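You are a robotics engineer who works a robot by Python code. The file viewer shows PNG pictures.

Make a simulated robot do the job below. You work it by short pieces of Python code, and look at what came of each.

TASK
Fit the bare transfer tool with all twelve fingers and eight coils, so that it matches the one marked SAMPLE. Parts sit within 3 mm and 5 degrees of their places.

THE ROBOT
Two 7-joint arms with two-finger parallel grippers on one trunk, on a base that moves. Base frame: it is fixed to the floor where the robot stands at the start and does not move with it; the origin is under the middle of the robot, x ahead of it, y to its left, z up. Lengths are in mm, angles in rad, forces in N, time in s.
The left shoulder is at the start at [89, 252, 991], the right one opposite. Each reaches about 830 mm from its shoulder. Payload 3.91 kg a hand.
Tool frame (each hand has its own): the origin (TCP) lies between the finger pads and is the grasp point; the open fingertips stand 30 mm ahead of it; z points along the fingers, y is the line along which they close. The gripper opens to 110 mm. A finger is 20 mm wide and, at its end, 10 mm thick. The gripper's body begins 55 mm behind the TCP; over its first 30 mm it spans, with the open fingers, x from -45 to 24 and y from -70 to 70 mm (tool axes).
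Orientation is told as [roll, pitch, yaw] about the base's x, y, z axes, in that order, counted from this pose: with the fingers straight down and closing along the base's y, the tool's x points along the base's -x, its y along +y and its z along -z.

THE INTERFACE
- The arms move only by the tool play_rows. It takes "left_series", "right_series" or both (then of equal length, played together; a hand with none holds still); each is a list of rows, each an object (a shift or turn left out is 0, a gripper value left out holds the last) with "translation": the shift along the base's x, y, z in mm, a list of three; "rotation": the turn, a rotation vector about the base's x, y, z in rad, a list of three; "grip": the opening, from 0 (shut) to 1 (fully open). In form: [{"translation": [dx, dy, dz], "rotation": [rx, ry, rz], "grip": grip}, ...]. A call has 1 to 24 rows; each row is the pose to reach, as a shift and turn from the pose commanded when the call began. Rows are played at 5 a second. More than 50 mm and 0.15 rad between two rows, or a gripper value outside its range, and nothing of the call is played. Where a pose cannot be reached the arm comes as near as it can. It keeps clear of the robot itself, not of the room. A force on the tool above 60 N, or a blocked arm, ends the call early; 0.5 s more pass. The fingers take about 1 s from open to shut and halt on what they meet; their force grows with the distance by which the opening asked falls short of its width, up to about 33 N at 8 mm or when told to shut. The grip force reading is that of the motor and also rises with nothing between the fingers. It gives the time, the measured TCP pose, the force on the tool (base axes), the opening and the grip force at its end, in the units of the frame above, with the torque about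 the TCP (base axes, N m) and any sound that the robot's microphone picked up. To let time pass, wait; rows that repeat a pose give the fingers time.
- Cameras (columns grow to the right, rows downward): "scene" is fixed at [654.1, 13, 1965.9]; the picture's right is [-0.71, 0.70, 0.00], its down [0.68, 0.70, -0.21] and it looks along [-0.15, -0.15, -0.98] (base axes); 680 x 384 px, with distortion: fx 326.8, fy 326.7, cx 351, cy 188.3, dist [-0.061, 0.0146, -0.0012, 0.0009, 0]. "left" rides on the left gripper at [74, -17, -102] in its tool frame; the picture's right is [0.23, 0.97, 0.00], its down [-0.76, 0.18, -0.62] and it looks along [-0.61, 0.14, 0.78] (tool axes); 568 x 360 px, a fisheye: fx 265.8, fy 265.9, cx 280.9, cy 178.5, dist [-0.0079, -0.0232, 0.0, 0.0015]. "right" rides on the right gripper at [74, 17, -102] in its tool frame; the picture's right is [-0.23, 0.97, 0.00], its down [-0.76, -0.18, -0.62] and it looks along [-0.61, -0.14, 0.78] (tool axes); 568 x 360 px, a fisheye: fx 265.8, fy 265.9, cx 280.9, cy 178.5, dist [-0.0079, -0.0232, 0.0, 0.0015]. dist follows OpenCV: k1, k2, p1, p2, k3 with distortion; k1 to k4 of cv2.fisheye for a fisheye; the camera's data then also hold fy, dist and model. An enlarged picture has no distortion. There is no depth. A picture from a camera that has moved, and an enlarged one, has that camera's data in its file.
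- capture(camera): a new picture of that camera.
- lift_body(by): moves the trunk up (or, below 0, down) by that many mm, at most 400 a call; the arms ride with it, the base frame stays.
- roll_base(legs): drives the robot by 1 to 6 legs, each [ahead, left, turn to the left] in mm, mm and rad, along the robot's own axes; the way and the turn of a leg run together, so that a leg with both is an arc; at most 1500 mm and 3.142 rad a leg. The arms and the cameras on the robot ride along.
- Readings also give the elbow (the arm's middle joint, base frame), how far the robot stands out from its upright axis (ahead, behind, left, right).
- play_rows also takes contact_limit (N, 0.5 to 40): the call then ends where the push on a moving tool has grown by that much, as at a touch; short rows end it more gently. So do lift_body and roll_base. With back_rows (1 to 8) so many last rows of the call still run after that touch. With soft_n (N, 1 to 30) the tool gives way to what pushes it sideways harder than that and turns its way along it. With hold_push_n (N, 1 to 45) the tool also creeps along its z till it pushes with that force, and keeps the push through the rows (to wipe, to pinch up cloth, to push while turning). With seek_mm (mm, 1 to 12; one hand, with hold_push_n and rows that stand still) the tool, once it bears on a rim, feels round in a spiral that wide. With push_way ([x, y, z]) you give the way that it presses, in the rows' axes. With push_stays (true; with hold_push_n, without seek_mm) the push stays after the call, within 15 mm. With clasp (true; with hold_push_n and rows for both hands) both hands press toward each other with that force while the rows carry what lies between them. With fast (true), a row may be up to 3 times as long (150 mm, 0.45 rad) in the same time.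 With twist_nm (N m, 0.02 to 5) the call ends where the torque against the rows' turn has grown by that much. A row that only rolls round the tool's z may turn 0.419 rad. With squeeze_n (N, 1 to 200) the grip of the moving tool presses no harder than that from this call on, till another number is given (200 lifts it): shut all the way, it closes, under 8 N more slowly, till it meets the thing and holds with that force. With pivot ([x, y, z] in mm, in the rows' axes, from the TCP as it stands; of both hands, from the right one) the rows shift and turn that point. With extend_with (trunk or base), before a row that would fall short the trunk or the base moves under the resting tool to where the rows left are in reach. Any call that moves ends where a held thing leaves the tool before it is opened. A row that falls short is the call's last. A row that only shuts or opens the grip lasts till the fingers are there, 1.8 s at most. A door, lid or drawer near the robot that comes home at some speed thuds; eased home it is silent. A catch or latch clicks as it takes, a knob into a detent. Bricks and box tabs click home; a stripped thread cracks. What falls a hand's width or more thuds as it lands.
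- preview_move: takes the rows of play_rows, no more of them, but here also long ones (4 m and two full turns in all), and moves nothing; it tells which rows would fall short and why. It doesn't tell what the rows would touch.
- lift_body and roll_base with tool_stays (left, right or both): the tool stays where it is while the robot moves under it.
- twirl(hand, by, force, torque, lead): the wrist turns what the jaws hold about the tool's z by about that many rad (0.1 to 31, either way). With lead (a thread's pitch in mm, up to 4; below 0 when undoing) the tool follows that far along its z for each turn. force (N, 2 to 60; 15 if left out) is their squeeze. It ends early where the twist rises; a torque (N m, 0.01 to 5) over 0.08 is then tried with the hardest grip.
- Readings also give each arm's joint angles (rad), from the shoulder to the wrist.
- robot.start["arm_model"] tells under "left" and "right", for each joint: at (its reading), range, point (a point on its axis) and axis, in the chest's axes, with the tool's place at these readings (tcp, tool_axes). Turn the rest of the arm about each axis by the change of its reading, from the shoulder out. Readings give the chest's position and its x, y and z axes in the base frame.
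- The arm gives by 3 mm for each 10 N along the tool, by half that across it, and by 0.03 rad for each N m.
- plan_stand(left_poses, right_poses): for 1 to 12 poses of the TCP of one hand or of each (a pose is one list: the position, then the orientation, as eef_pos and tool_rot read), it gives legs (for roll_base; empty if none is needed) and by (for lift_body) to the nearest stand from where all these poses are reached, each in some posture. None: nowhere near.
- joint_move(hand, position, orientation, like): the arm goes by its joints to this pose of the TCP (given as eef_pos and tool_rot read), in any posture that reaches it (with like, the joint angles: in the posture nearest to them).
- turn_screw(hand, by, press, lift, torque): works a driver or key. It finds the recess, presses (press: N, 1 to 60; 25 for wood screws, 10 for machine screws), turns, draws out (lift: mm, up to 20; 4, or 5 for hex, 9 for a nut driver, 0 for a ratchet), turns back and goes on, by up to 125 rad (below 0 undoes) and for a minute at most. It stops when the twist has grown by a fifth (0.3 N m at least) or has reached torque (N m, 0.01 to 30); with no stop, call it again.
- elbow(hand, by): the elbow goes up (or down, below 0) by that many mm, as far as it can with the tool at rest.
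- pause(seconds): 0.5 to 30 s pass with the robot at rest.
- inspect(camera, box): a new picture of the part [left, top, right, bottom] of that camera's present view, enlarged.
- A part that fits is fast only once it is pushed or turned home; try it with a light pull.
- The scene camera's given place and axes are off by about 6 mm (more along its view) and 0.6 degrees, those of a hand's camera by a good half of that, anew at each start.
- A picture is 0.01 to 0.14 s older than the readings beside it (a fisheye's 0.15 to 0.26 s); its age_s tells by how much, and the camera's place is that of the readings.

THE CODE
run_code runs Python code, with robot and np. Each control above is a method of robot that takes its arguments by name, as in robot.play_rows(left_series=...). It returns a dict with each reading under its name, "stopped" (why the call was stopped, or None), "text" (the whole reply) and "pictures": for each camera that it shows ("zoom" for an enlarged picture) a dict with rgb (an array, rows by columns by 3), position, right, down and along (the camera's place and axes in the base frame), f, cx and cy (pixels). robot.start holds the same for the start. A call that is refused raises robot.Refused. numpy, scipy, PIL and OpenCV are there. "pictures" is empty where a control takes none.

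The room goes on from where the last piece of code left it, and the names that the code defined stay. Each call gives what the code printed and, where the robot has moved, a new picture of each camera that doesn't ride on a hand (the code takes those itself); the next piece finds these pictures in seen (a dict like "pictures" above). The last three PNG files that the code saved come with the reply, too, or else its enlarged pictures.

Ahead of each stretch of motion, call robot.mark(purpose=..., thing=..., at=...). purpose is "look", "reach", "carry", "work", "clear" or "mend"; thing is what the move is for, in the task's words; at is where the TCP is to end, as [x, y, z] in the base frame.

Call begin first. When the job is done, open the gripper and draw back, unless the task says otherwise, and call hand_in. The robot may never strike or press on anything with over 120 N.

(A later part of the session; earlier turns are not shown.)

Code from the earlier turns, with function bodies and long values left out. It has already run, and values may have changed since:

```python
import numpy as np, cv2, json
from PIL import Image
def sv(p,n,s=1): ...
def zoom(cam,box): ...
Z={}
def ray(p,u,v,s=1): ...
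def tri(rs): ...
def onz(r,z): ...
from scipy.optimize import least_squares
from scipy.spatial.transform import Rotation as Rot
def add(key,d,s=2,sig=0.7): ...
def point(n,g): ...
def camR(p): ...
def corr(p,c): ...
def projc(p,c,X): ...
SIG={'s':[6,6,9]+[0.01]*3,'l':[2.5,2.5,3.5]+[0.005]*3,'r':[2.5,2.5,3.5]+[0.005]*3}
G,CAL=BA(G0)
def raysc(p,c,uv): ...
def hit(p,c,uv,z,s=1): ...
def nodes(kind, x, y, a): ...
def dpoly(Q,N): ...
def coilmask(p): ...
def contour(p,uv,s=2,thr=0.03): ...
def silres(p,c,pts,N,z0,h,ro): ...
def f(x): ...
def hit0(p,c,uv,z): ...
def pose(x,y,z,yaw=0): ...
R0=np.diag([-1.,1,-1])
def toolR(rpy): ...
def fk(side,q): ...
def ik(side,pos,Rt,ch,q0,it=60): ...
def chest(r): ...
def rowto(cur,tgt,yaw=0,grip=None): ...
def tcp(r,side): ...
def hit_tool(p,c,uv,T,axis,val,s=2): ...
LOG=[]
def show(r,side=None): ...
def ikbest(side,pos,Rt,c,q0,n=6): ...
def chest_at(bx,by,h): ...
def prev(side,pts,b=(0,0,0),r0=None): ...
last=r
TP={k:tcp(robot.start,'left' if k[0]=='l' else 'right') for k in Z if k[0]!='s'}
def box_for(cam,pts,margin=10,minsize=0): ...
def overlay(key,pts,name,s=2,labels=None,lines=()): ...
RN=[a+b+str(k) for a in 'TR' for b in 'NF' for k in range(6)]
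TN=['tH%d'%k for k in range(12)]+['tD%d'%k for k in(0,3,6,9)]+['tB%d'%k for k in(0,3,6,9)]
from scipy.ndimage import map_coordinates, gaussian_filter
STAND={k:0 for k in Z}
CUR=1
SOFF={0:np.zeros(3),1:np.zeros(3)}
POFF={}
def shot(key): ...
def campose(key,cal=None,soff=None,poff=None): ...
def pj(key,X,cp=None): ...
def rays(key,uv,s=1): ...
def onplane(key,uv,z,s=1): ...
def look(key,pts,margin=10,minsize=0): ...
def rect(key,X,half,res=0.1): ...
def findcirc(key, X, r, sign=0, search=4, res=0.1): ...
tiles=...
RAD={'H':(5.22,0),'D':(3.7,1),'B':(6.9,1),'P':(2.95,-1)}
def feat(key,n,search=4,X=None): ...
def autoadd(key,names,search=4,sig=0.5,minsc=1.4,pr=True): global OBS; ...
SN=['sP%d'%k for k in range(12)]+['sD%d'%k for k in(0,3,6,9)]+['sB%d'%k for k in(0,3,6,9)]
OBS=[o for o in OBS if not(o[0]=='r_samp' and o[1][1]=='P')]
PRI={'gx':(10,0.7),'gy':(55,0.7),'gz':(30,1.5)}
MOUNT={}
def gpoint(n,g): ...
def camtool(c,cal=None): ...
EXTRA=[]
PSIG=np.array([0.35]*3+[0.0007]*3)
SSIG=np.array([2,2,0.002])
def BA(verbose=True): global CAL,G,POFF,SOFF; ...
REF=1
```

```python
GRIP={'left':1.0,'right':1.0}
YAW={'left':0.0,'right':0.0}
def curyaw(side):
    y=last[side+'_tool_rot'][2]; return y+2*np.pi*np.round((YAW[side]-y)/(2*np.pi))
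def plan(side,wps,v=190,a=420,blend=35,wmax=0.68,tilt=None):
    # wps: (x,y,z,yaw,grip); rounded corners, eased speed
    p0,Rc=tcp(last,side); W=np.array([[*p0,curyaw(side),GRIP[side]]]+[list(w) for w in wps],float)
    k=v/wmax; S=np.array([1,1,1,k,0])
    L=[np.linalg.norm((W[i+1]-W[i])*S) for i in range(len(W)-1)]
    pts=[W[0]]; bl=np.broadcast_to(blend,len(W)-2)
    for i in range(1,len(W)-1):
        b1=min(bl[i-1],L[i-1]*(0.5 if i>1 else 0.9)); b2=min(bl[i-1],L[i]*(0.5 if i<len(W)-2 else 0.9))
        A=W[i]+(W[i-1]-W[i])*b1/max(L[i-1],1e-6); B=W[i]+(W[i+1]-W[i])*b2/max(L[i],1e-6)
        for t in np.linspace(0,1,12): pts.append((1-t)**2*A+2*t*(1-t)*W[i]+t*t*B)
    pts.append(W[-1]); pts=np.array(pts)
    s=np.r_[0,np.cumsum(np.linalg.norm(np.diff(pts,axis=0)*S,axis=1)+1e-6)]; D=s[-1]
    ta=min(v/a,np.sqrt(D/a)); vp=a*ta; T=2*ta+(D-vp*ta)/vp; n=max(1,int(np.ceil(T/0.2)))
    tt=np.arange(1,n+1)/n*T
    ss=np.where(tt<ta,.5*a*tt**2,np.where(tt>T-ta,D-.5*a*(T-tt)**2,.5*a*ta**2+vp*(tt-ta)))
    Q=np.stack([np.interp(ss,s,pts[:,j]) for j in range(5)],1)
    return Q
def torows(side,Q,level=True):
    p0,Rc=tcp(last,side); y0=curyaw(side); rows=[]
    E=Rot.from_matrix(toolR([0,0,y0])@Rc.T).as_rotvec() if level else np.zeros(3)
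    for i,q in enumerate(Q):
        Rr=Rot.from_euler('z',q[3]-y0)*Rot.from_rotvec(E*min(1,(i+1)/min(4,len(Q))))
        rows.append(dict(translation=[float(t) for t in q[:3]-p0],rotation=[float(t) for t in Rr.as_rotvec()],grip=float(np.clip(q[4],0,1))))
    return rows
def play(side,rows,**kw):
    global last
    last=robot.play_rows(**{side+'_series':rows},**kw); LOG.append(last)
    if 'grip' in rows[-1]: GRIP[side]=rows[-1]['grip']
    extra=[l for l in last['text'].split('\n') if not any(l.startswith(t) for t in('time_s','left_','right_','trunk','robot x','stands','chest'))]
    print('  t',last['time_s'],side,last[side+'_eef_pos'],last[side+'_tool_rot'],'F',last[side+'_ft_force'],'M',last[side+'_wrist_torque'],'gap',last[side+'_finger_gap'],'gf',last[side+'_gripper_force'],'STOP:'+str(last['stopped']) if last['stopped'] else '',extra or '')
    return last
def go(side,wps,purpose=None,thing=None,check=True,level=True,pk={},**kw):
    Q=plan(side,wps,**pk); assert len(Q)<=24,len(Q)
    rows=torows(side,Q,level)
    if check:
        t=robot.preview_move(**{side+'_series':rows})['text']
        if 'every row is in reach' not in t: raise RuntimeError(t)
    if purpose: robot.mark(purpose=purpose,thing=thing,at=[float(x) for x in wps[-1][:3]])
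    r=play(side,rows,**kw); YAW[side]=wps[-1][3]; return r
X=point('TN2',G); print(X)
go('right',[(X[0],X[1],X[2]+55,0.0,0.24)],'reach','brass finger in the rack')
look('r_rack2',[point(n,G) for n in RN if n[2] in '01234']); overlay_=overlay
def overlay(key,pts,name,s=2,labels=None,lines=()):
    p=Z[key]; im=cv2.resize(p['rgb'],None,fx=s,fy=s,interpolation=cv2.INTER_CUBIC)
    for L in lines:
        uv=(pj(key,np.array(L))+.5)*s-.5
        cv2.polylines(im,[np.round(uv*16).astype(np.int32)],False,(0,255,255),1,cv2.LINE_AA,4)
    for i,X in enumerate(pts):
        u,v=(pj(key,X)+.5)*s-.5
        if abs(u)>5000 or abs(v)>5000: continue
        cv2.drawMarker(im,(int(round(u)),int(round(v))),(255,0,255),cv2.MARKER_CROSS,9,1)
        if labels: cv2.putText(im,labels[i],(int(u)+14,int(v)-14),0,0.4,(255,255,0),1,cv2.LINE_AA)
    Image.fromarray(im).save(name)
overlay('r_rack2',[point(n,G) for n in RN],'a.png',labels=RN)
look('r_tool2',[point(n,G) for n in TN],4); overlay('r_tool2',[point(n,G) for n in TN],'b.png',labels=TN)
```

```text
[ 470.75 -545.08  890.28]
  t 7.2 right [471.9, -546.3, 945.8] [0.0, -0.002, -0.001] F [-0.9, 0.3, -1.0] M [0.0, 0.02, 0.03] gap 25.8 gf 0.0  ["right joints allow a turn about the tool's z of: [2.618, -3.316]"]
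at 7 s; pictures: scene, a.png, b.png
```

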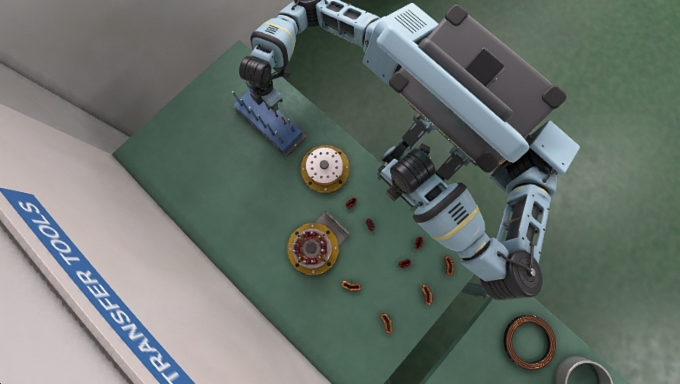

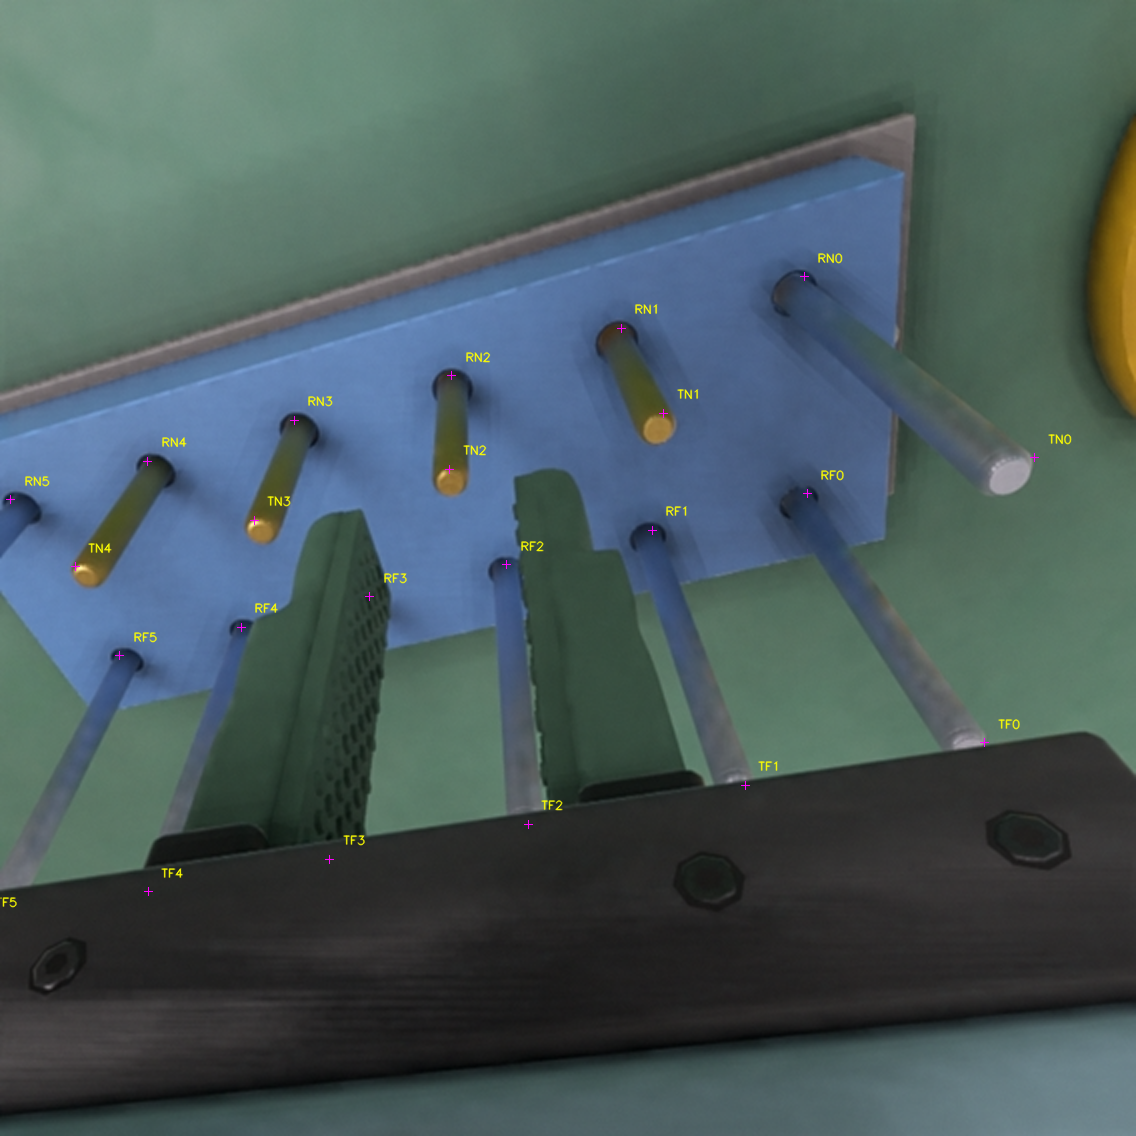

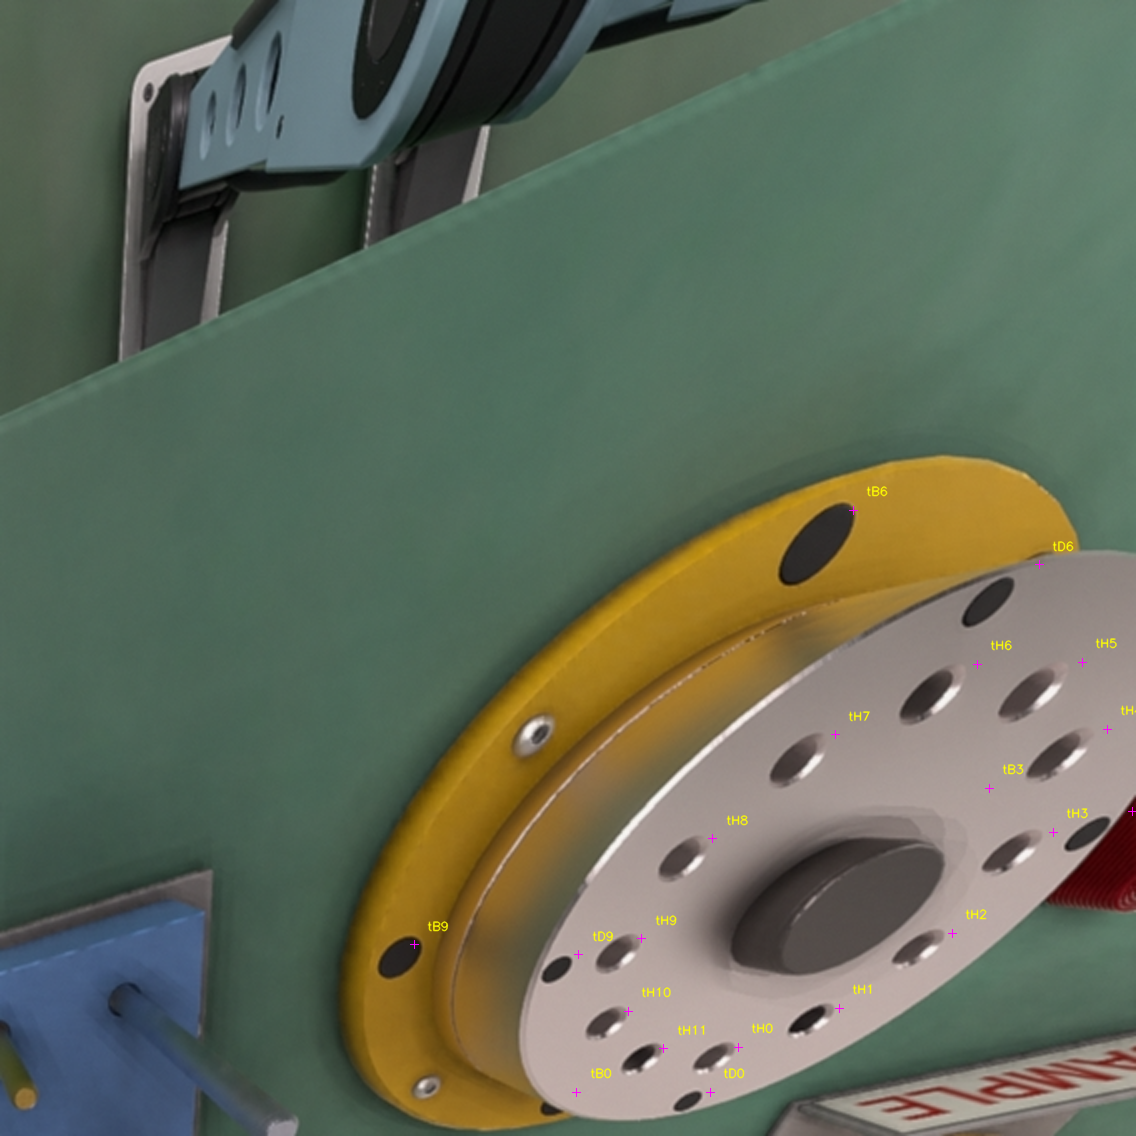

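```python
import time
old=Z['r_rack2']; time.sleep(0.5)
look('r_rack2',[point(n,G) for n in RN if n[2] in '01234']); print(old['position'],Z['r_rack2']['position'],old['age_s'],Z['r_rack2']['age_s'])
overlay('r_rack2',[point(n,G) for n in RN],'a.png',labels=RN)
look('r_tool2',[point(n,G) for n in TN],4); overlay('r_tool2',[point(n,G) for n in TN],'b.png',labels=TN)
print(robot.capture(camera='right')['text'])
```

```text
[ 398.2 -528.7 1045.9] [ 398.2 -528.7 1045.9] 0.224 0.224
taken
at 7 s; pictures: a.png, b.png
```

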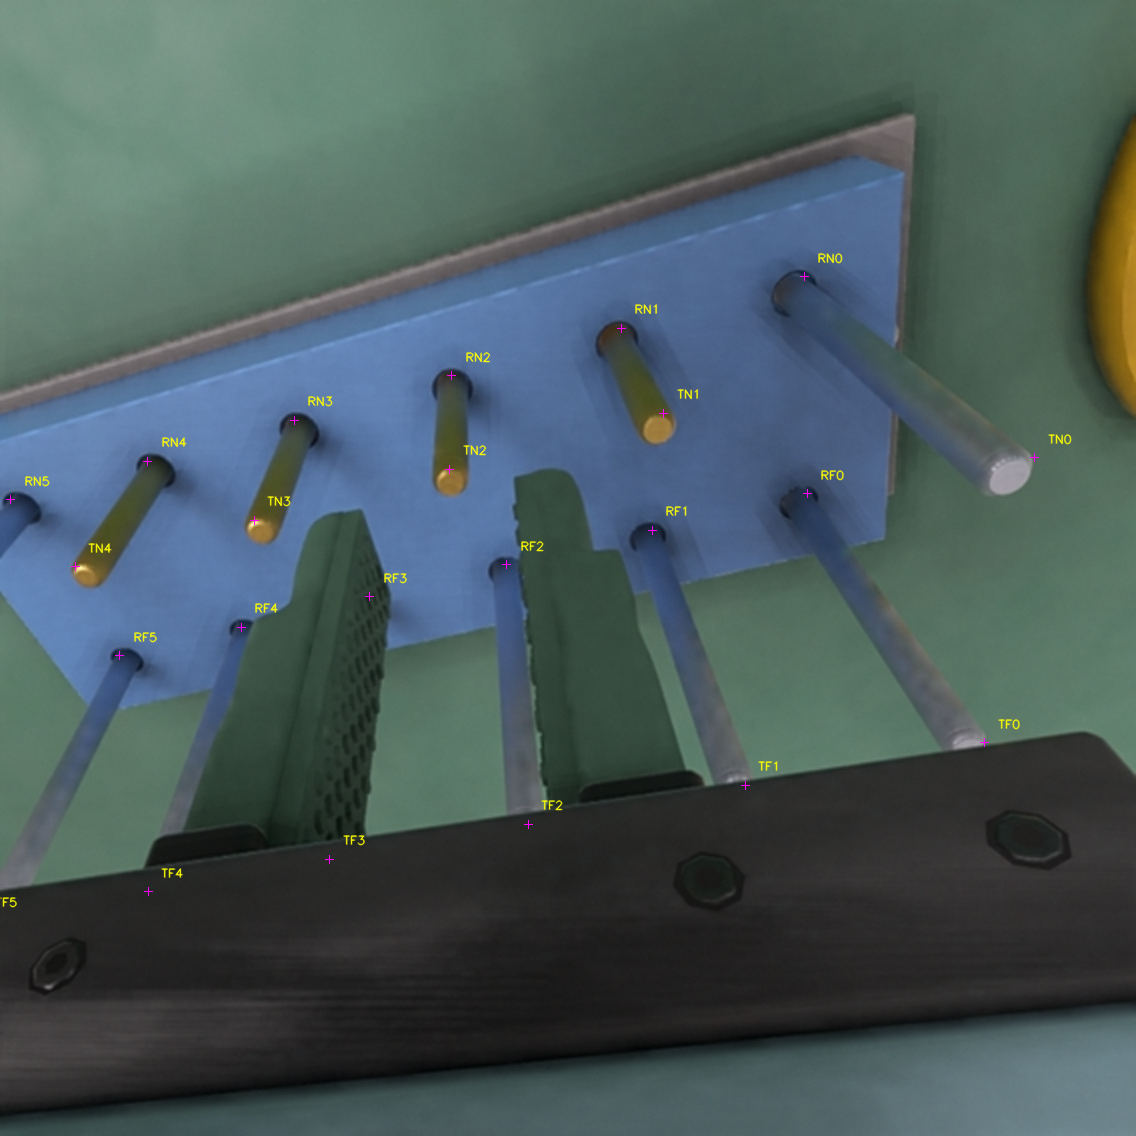

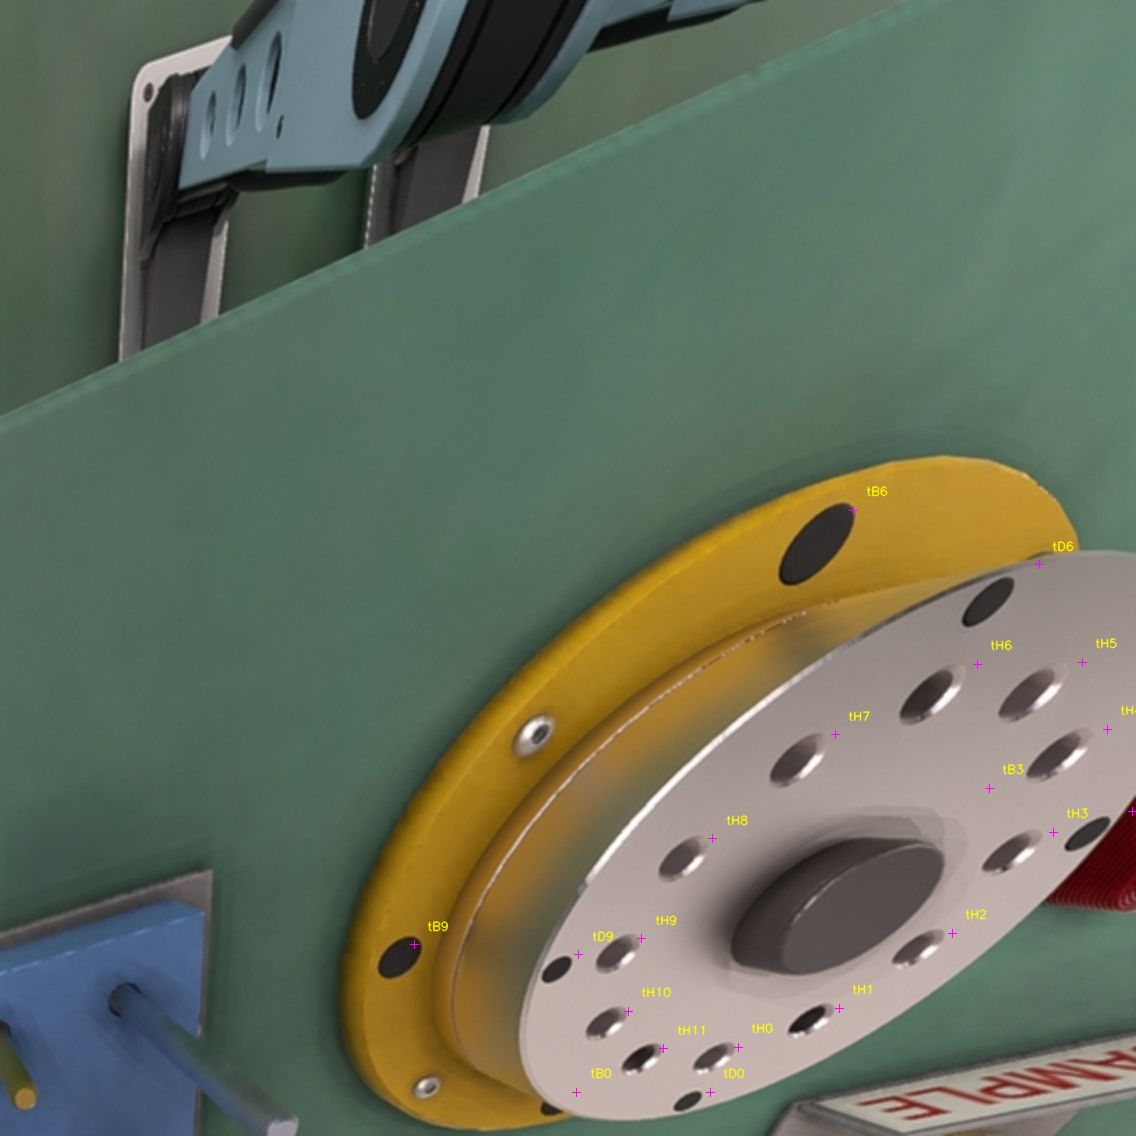

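```python
last=robot.pause(seconds=0.5); show(last,'right')
look('r_rack2',[point(n,G) for n in RN if n[2] in '01234']); print(Z['r_rack2']['position'],Z['r_rack2']['age_s'])
overlay('r_rack2',[point(n,G) for n in RN],'a.png',labels=RN)
look('r_tool2',[point(n,G) for n in TN],4)
autoadd('r_rack2',['TN0','TN1','TN2','TN3','TN4','RN0','RN1','RN2','RN3','RN4','RF0','RF1','RF5'],3)
autoadd('r_tool2',[n for n in TN if n not in('tB0','tB3')],5)
```

```text
right pos [471.6, -546.4, 946.1] rot [-0.001, -0.004, -0.002] F [0.5, 0.5, 0.5] gap 25.8 gf 0.1 q [0.761, 1.372, -0.194, 1.934, 1.431, -1.747, 0.403]
t 7.7 stopped None chest [113.8, -59.1, 1154.4] {}
[ 397.8 -528.6 1046.2] 0.234
TN0 [ 1.35 -1.75] 2.5 ; TN1 [ 1.55 -1.65] 2.2 ; TN2 [ 1.35 -1.55] 1.8 ; TN3 [ 1.35 -1.55] 1.6 ; TN4 [ 1.05 -0.95] 1.3 REJ; RN0 [ 1.3 -2.1] 1.6 ; RN1 [ 1.2 -1.9] 1.7 ; RN2 [ 1.3 -1.6] 1.9 ; RN3 [ 1.4 -1.4] 2.0 ; RN4 [ 1.4 -1.2] 2.0 ; RF0 [ 1.  -2.1] 1.4 REJ; RF1 [ 1.1 -1.8] 1.6 ; RF5 [ 1.1 -1.2] 1.8 ; 
 r_rack2 median [ 1.3 -1.6  0. ]
tH0 [ 1.28 -2.62] 2.4 ; tH1 [ 1.18 -2.72] 2.5 ; tH2 [ 1.28 -2.82] 2.3 ; tH3 [ 1.38 -2.82] 2.2 ; tH4 [ 1.48 -2.82] 2.2 ; tH5 [ 1.48 -2.72] 2.3 ; tH6 [ 1.48 -2.62] 2.6 ; tH7 [ 1.48 -2.52] 2.3 ; tH8 [ 1.38 -2.42] 2.2 ; tH9 [ 1.28 -2.42] 2.6 ; tH10 [ 1.28 -2.52] 2.4 ; tH11 [ 1.28 -2.52] 2.5 ; tD0 [ 1.1 -2.7] 3.4 ; tD6 [ 1.6 -2.7] 3.7 ; tD9 [ 1.3 -2.4] 3.8 ; tB6 [ 1.7 -2.5] 3.3 ; tB9 [ 1.4 -2.3] 2.6 ; 
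 r_tool2 median [ 1.38 -2.62  0.  ]
at 8 s; pictures: scene, a.png
```

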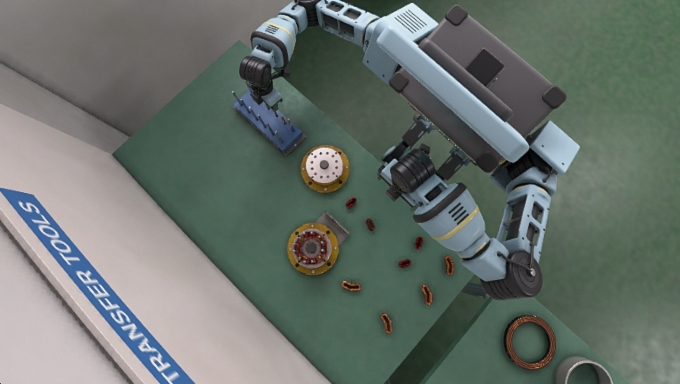

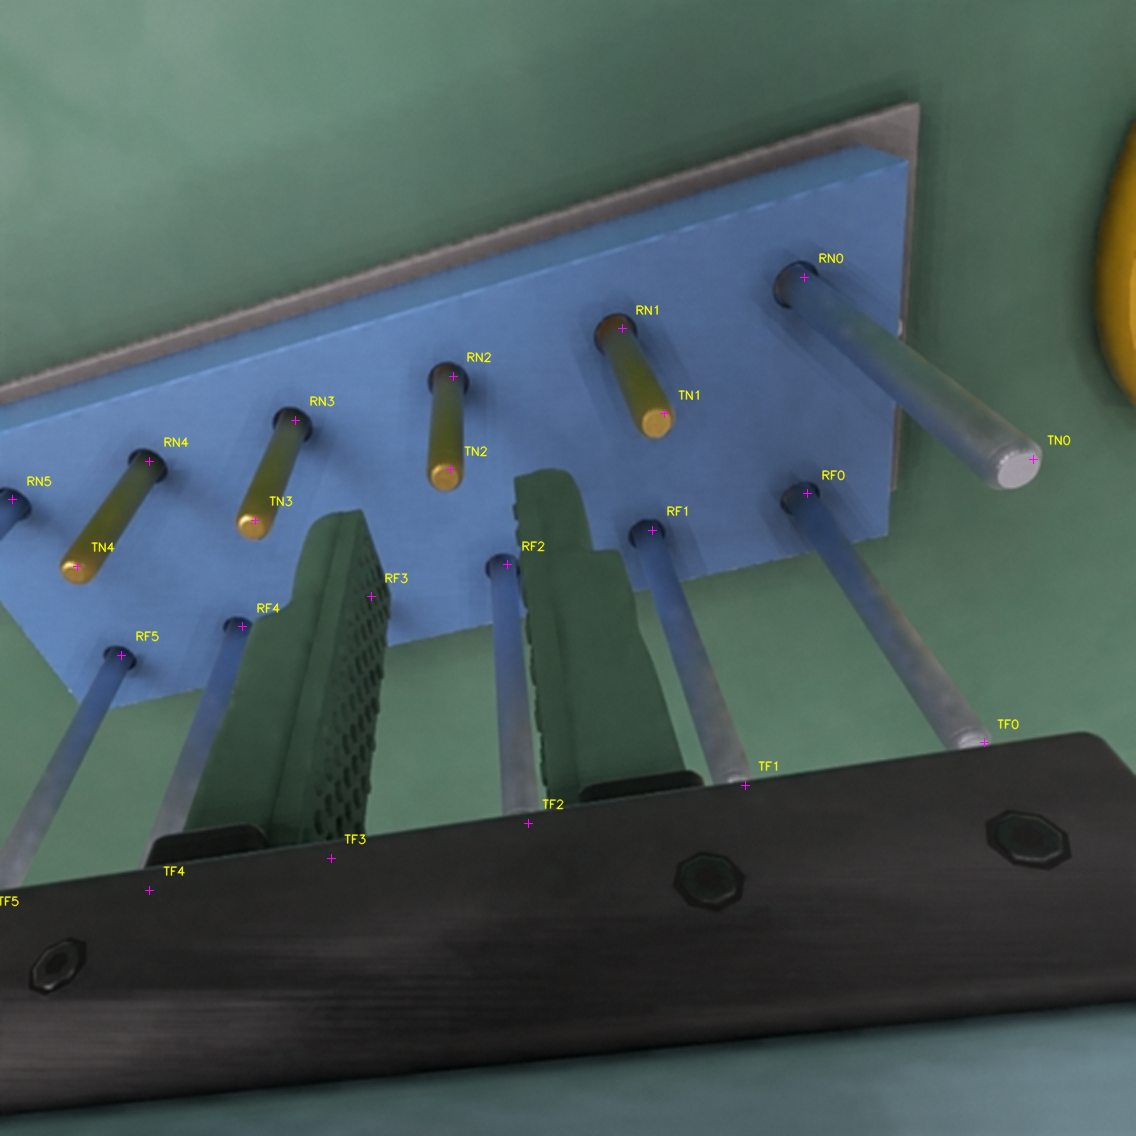

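```python
import inspect as _i
PSCALE={shot('r_rack1'):6,shot('l_tool1'):6}
def BA(verbose=True):
    global G,CAL,SOFF,POFF
    names=list(G); keys=sorted({o[0] for o in OBS}); shots=sorted({shot(k) for k in keys if k[0]!='s'}); stands=[s for s in SOFF if s!=REF]
    by={k:[o for o in OBS if o[0]==k] for k in keys}
    UV={k:np.array([o[2:4] for o in by[k]]) for k in keys}; SG={k:np.array([o[4] for o in by[k]])[:,None] for k in keys}
    def un(x):
        i=len(names); g=dict(zip(names,x[:i])); c={k:x[i+6*j:i+6*j+6] for j,k in enumerate('slr')}; i+=18
        so={REF:np.zeros(3)}; so.update({s:x[i+3*j:i+3*j+3] for j,s in enumerate(stands)}); i+=3*len(stands)
        return g,c,so,{s:x[i+6*j:i+6*j+6] for j,s in enumerate(shots)}
    def f(x):
        g,c,so,po=un(x); r=[]; cache={}
        for k in keys:
            if by[k][0][1][0]=='g': X=[gpoint(o[1],g) for o in by[k]]; cp=camtool(k[0],c)
            else:
                for o in by[k]:
                    if o[1] not in cache: cache[o[1]]=point(o[1],g)
                X=[cache[o[1]] for o in by[k]]; cp=campose(k,c,so,po)
            r.append(((pj(k,X,cp)-UV[k])/SG[k]).ravel())
        for k in 'slr': r.append(c[k]/SIG[k])
        for s in stands: r.append(so[s]/SSIG)
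        for s in shots: r.append(po[s]/PSIG/PSCALE.get(s,1))
        r.append(np.array([(g[n]-m)/s for n,(m,s) in PRI.items()]))
        for e in EXTRA: r.append(np.atleast_1d(e(g,c)))
        return np.concatenate(r)
    x0=np.concatenate([[G[n] for n in names],CAL['s'],CAL['l'],CAL['r']]+[SOFF[s] for s in stands]+[POFF.get(s,np.zeros(6)) for s in shots])
    s=least_squares(f,x0,x_scale='jac',loss='soft_l1',f_scale=2,max_nfev=30)
    G,CAL,SOFF,POFF=un(s.x); sd=np.sqrt(np.diag(np.linalg.pinv(s.jac.T@s.jac)))
    if verbose:
        print('rms',np.sqrt(np.mean(s.fun**2)))
        print(' '.join('%s=%.3f(%.2f)'%(n,G[n],e) for n,e in zip(names,sd)))
        for k in CAL: print(k,CAL[k][:3],CAL[k][3:]*1000)
        print('stands',{k:(v*[1,1,1000]).round(2).tolist() for k,v in SOFF.items()})
        for k,v in POFF.items(): print('  ',k[0],np.array(k[1:]),v[:3],v[3:]*1000)
        i=0
        for k in keys:
            for o in by[k]:
                if np.hypot(*s.fun[i:i+2])>3: print(o[:2],s.fun[i:i+2])
                i+=2
look('l_tool2',[point(n,G) for n in TN]); autoadd('l_tool2',[n for n in TN if n not in('tB0','tB9')],5,pr=False); print(Z['l_tool2']['position'],Z['l_tool1']['position'],last['left_eef_pos'])
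BA()
for k in ['r_rack','r_rack1','r_rack2','l_tool','l_tool1','l_tool2']:
    T=TP[k]; print(k,T[1].T@(Z[k]['position']-T[0]),Rot.from_matrix(T[1].T@camR(Z[k])@MOUNT[k[0]][1].T).as_rotvec()*1000)
```

```text
l_tool2 median [ 0.14 -0.11  0.  ]
[ 355.2  -37.4 1232.1] [ 355.6  -37.2 1233.2] [430.2, -19.5, 1131.1]
rms 0.36764107938526214
tx=479.714(0.94) ty=-278.050(0.33) tth=0.047(0.00) ztop=853.050(1.81) rH=44.990(0.06) rD=60.455(0.08) rB=77.946(0.10) zB=812.980(1.84) sx=711.230(1.18) sy=-97.005(0.52) sth=0.048(0.00) zPl=951.979(1.76) zPs=907.020(1.79) rx=468.062(0.93) ry=-458.789(0.38) rth=0.047(0.00) rp=43.952(0.07) rw=59.957(0.12) zR=835.547(1.82) zTl=934.808(1.76) zTs=889.473(1.79) gx=9.690(0.15) gy=55.474(0.59) gz=29.004(1.36)
s [ 4.45  1.41 -2.69] [ 8.48 10.06  0.68]
l [3.74 0.06 2.39] [-5.16 -0.96  0.98]
r [ 2.36 -1.87  2.03] [ 2.84 -0.46 -4.4 ]
stands {1: [0.0, 0.0, 0.0], 0: [0.12, 1.13, -0.74]}
   l [ 355.2  -37.4 1232.1] [ 0.18 -0.09  0.07] [-0.26 -0.19  0.37]
   l [ 355.6  -37.2 1233.2] [ 0.5  -1.16 -1.13] [1.01 0.1  1.  ]
   l [ 357.4  -38.4 1231.8] [-0.31  0.14  0.17] [ 0.32  0.08 -0.59]
   r [ 271.2 -471.7 1169.7] [ 0.31 -0.1  -0.1 ] [-0.07 -0.08 -0.13]
   r [ 339.3 -530.2 1170.1] [ 1.39 -1.48 -0.95] [-1.62  0.44 -0.53]
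   r [ 397.8 -528.6 1046.2] [-0.23  0.11 -0.09] [0.11 0.12 0.1 ]
r_rack [  73.82   16.43 -100.8 ] [0. 0. 0.]
r_rack1 [  73.72   17.33 -101.4 ] [-2.85  0.42  0.24]
r_rack2 [  73.43   17.55 -100.41] [-0.63  1.11  0.96]
l_tool [  73.84  -19.35 -101.3 ] [ 2.53  0.56 -2.92]
l_tool1 [  74.04  -18.96 -101.76] [0. 0. 0.]
l_tool2 [  75.04  -17.75 -101.  ] [ 0.67 -0.2  -0.97]
at 8 s; pictures: 079_zoom.png
```

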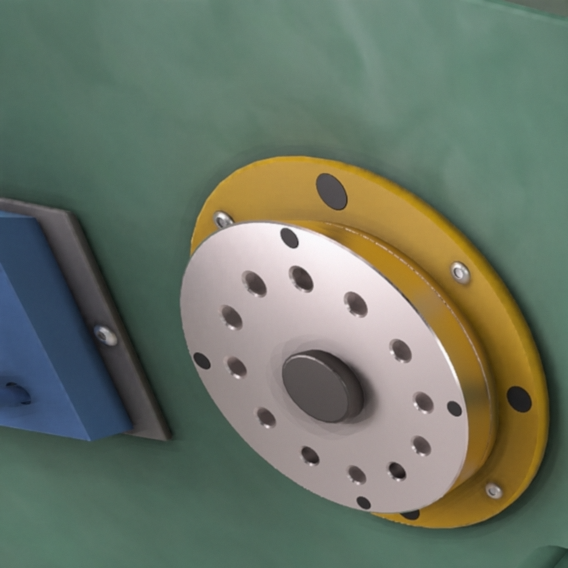

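```python
MS={'l':{},'r':{}}
def addmount(k):
    T=TP[k]; MS[k[0]][shot(k)]=(T[1].T@(Z[k]['position']-T[0]),T[1].T@camR(Z[k]))
    v=list(MS[k[0]].values()); MOUNT[k[0]]=(np.mean([a for a,b in v],0),Rot.from_matrix([b for a,b in v]).mean().as_matrix())
for k in ['r_rack','r_rack1','r_rack2','l_tool','l_tool1','l_tool2']: addmount(k)
PSIG=np.array([0.45]*3+[0.001]*3)
BA(False)
def tcp_from(key):
    o,R=campose(key); ot,Rt=camtool(key[0]); Rw=R@Rt.T; return o-Rw@ot,Rw
def rpy(R): return Rot.from_matrix(R@R0.T).as_euler('xyz')
EST={'left':None,'right':None}
_tcp=tcp
def here(side):
    e=EST[side]
    return (e[1],e[2]) if e is not None and e[0] is last else _tcp(last,side)
import re
def plan(side,wps,v=190,a=420,blend=35,wmax=0.68):
    p0,Rc=here(side); W=np.array([[*p0,curyaw(side),GRIP[side]]]+[list(w) for w in wps],float)
    k=v/wmax; S=np.array([1,1,1,k,0])
    L=[np.linalg.norm((W[i+1]-W[i])*S) for i in range(len(W)-1)]
    pts=[W[0]]; bl=np.broadcast_to(blend,len(W)-2)
    for i in range(1,len(W)-1):
        b1=min(bl[i-1],L[i-1]*(0.5 if i>1 else 0.9)); b2=min(bl[i-1],L[i]*(0.5 if i<len(W)-2 else 0.9))
        A=W[i]+(W[i-1]-W[i])*b1/max(L[i-1],1e-6); B=W[i]+(W[i+1]-W[i])*b2/max(L[i],1e-6)
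        for t in np.linspace(0,1,12): pts.append((1-t)**2*A+2*t*(1-t)*W[i]+t*t*B)
    pts.append(W[-1]); pts=np.array(pts)
    s=np.r_[0,np.cumsum(np.linalg.norm(np.diff(pts,axis=0)*S,axis=1)+1e-6)]; D=s[-1]
    ta=min(v/a,np.sqrt(D/a)); vp=a*ta; T=2*ta+(D-vp*ta)/vp; n=max(1,int(np.ceil(T/0.2)))
    tt=np.arange(1,n+1)/n*T
    ss=np.where(tt<ta,.5*a*tt**2,np.where(tt>T-ta,D-.5*a*(T-tt)**2,.5*a*ta**2+vp*(tt-ta)))
    return np.stack([np.interp(ss,s,pts[:,j]) for j in range(5)],1)
def curyaw(side):
    y=rpy(here(side)[1])[2]; return y+2*np.pi*np.round((YAW[side]-y)/(2*np.pi))
def torows(side,Q,level=True):
    p0,Rc=here(side); y0=curyaw(side); rows=[]
    E=Rot.from_matrix(toolR([0,0,y0])@Rc.T).as_rotvec() if level else np.zeros(3)
    for i,q in enumerate(Q):
        Rr=Rot.from_euler('z',q[3]-y0)*Rot.from_rotvec(E*min(1,(i+1)/min(4,len(Q))))
        rows.append(dict(translation=[float(t) for t in q[:3]-p0],rotation=[float(t) for t in Rr.as_rotvec()],grip=float(np.clip(q[4],0,1))))
    return rows
def go(side,wps,purpose=None,thing=None,check=True,level=True,pk={},tail=(),**kw):
    Q=plan(side,wps,**pk)
    for g in tail: Q=np.vstack([Q,np.r_[Q[-1,:4],Q[-1,4] if g is None else g]])
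    assert len(Q)<=24,len(Q)
    rows=torows(side,Q,level)
    if check:
        t=robot.preview_move(**{side+'_series':rows})['text']
        if 'every row is in reach' not in t: raise RuntimeError(t)
    if purpose: robot.mark(purpose=purpose,thing=thing,at=[float(x) for x in wps[-1][:3]])
    r=play(side,rows,**kw); YAW[side]=wps[-1][3]; return r
T=tcp_from('r_rack2'); print(T[0],rpy(T[1])*1000); EST['right']=(last,*T)
X=point('TN2',G); print(X)
go('right',[(X[0],X[1],X[2]+3,0.0,0.24)],'reach','brass finger in the rack',pk=dict(v=90,a=250),tail=[0.0])
sv(zoom('right',[200,80,380,260]),'a.png',2)
```

```text
[ 471.58 -545.94  945.46] [-1.41 -3.31 -2.52]
[ 472.19 -547.42  889.25]
  t 9.8 right [472.5, -547.2, 891.8] [0.002, 0.003, 0.002] F [0.9, -0.5, 0.7] M [0.0, -0.01, 0.02] gap 7.0 gf 32.9  ["right joints allow a turn about the tool's z of: [2.793, -3.316]"]
at 10 s; pictures: scene, a.png
```

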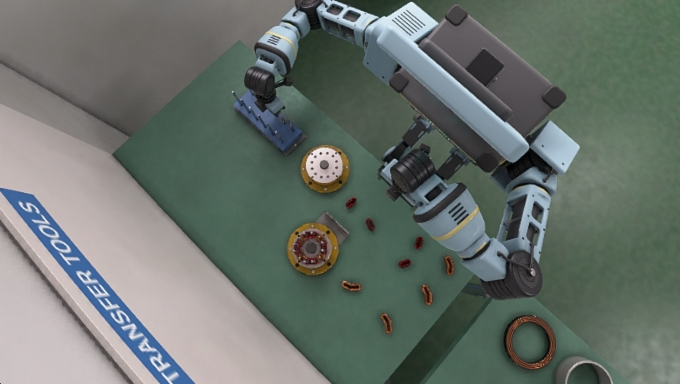

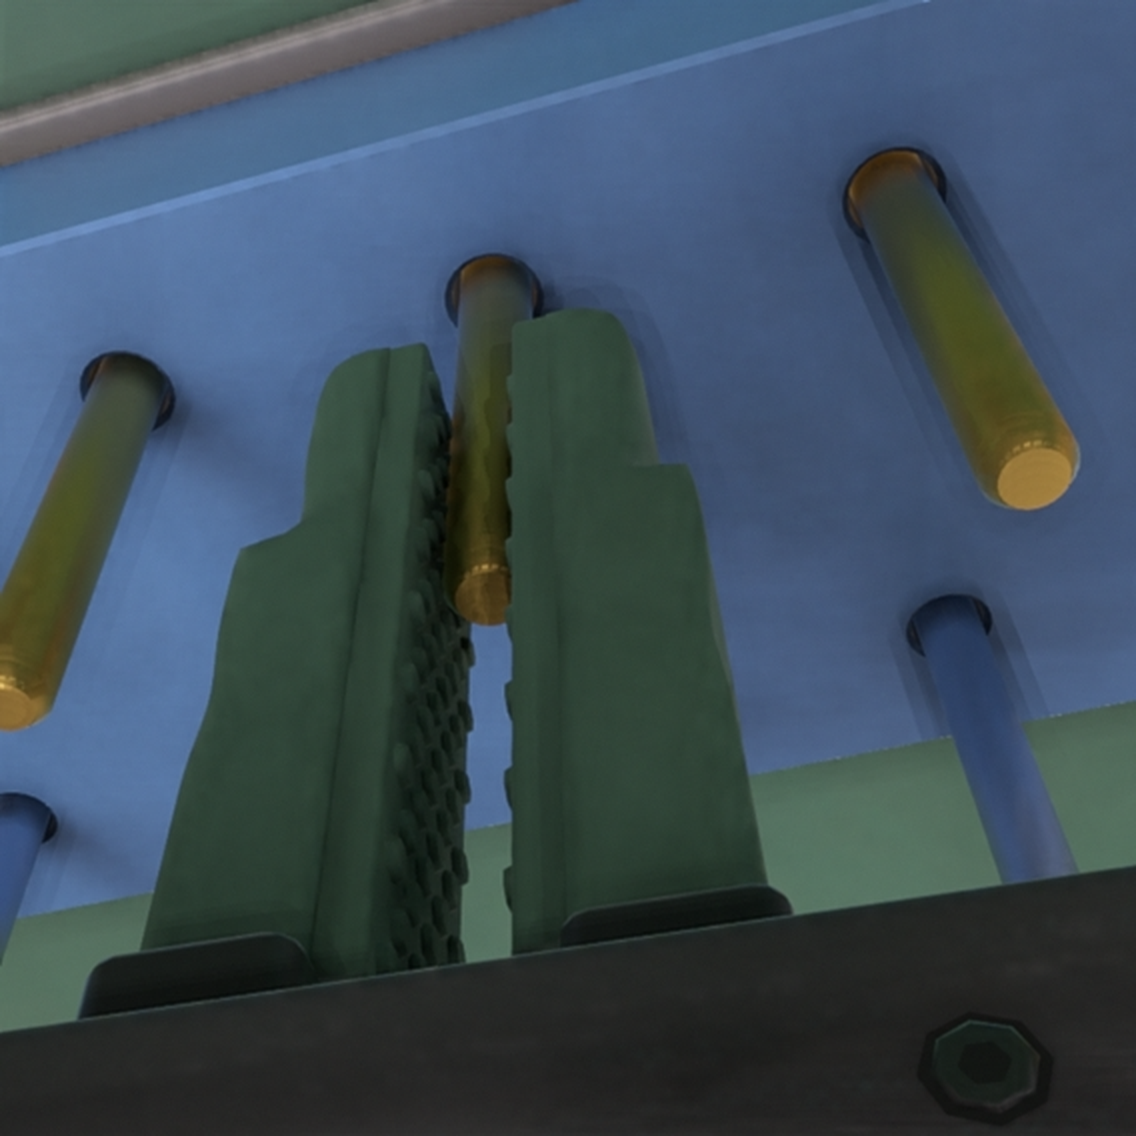

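```python
look('r_rack3',[point(n,G) for n in ['RN1','RN3','RF1','TN3','TN1']],14); addmount('r_rack3')
autoadd('r_rack3',['RN1','RN2','RN3','RF1','TN1','TN3','RN0','RN4'],2)
T=tcp_from('r_rack3'); print(T[0],rpy(T[1])*1000)
def torows(side,Q,level=0.5):
    p0,Rc=here(side); y0=curyaw(side); rows=[]
    E=Rot.from_matrix(toolR([0,0,y0])@Rc.T).as_rotvec()*float(level)
    for i,q in enumerate(Q):
        Rr=Rot.from_euler('z',q[3]-y0)*Rot.from_rotvec(E*min(1,(i+1)/min(4,len(Q))))
        rows.append(dict(translation=[float(t) for t in q[:3]-p0],rotation=[float(t) for t in Rr.as_rotvec()],grip=float(np.clip(q[4],0,1))))
    return rows
RACK={'T'+b+str(k) for b in 'NF' for k in range(6)}; DONE=[]
def standing():
    L=[(n,point(n,G)) for n in RACK]
    for k in DONE:
        X=point('tH%d'%k,G); X[2]=G['zPs'] if k%3==0 else G['zPl']; L.append(('P%d'%k,X))
    return L+[('s%d'%k,point('sP%d'%k,G)) for k in range(12)]
def clearance(side,Q,held=None,skip=(),gap=None):
    # least distance of jaws, body and a held pin (held = its length below the TCP) from the standing pins
    p0,_=here(side); Q=np.vstack([[*p0,curyaw(side),GRIP[side]],Q]); t=np.linspace(0,len(Q)-1,6*len(Q))
    Q=np.stack([np.interp(t,np.arange(len(Q)),Q[:,j]) for j in range(5)],1); best={}
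    for n,X in standing():
        if n in skip: continue
        for q in Q:
            Rt=toolR([0,0,q[3]]); l=Rt.T@(X-q[:3]); h=(gap if gap else max(q[4]*110,8))/2
            B={'jaw':[(-10,10,h,h+10,30),(-10,10,h,h+15,1),(-14,14,h-1,h+21,-42),(-10,10,-h-10,-h,30),(-10,10,-h-15,-h,1),(-14,14,-h-21,-h+1,-42)],'body':[(-45,24,-75,75,-55),(45,100,-45,45,-80)]}
            if held: B['held']=[(-3,3,-3,3,held)]
            for nm,bs in B.items():
                for x0,x1,y0,y1,z1 in bs:
                    dh=np.hypot(max(x0-l[0],0,l[0]-x1),max(y0-l[1],0,l[1]-y1))-4; dz=l[2]-z1
                    dd=np.hypot(dh,dz) if dh>0 and dz>0 else max(dh,dz)
                    if dd<best.get(nm,(1e9,))[0]: best[nm]=(round(float(dd),1),n)
    return best
RACK.discard('TN2')
p=here('right')[0]; H=point('tH0',G)
w=[(p[0],p[1],1040,0,0),(p[0]+10,-420,1045,0,0),(H[0],H[1],1020,0,0),(H[0],H[1],950,0,0)]
print(clearance('right',plan('right',w,blend=[45,60,45]),held=88))
go('right',w,'carry','brass finger to its hole in the transfer tool',level=0.5,pk=dict(blend=[45,60,45]),tail=[None]*3)
look('r_h0',[point(n,G) for n in TN],4); addmount('r_h0'); overlay('r_h0',[point(n,G) for n in TN],'a.png',labels=TN)
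look('l_h0',[point(n,G) for n in TN[:16]]+[H+[0,0,70]],4); addmount('l_h0'); overlay('l_h0',[point(n,G) for n in TN],'b.png',labels=TN)
```

```text
RN1 [0.3 0.4] 1.7 ; RN2 [0.3 0.4] 1.8 ; RN3 [0.5 0.3] 2.1 ; RF1 [0.6 0.5] 1.6 ; TN1 [1.35 0.75] 2.3 ; TN3 [0.65 0.15] 1.5 ; 
 r_rack3 median [0.55 0.4  0.  ]
[ 472.25 -546.84  892.07] [2.03 3.17 2.3 ]
{'jaw': (20.8, 'TN1'), 'body': (15.0, 'TN0'), 'held': (20.9, 'TN0')}
  t 13.5 right [524.5, -277.0, 950.1] [0.002, 0.003, 0.002] F [0.1, -0.5, 0.6] M [0.0, 0.02, 0.0] gap 6.9 gf 32.9  ["right joints allow a turn about the tool's z of: [1.92, -4.014]"]
at 14 s; pictures: scene, a.png, b.png
```

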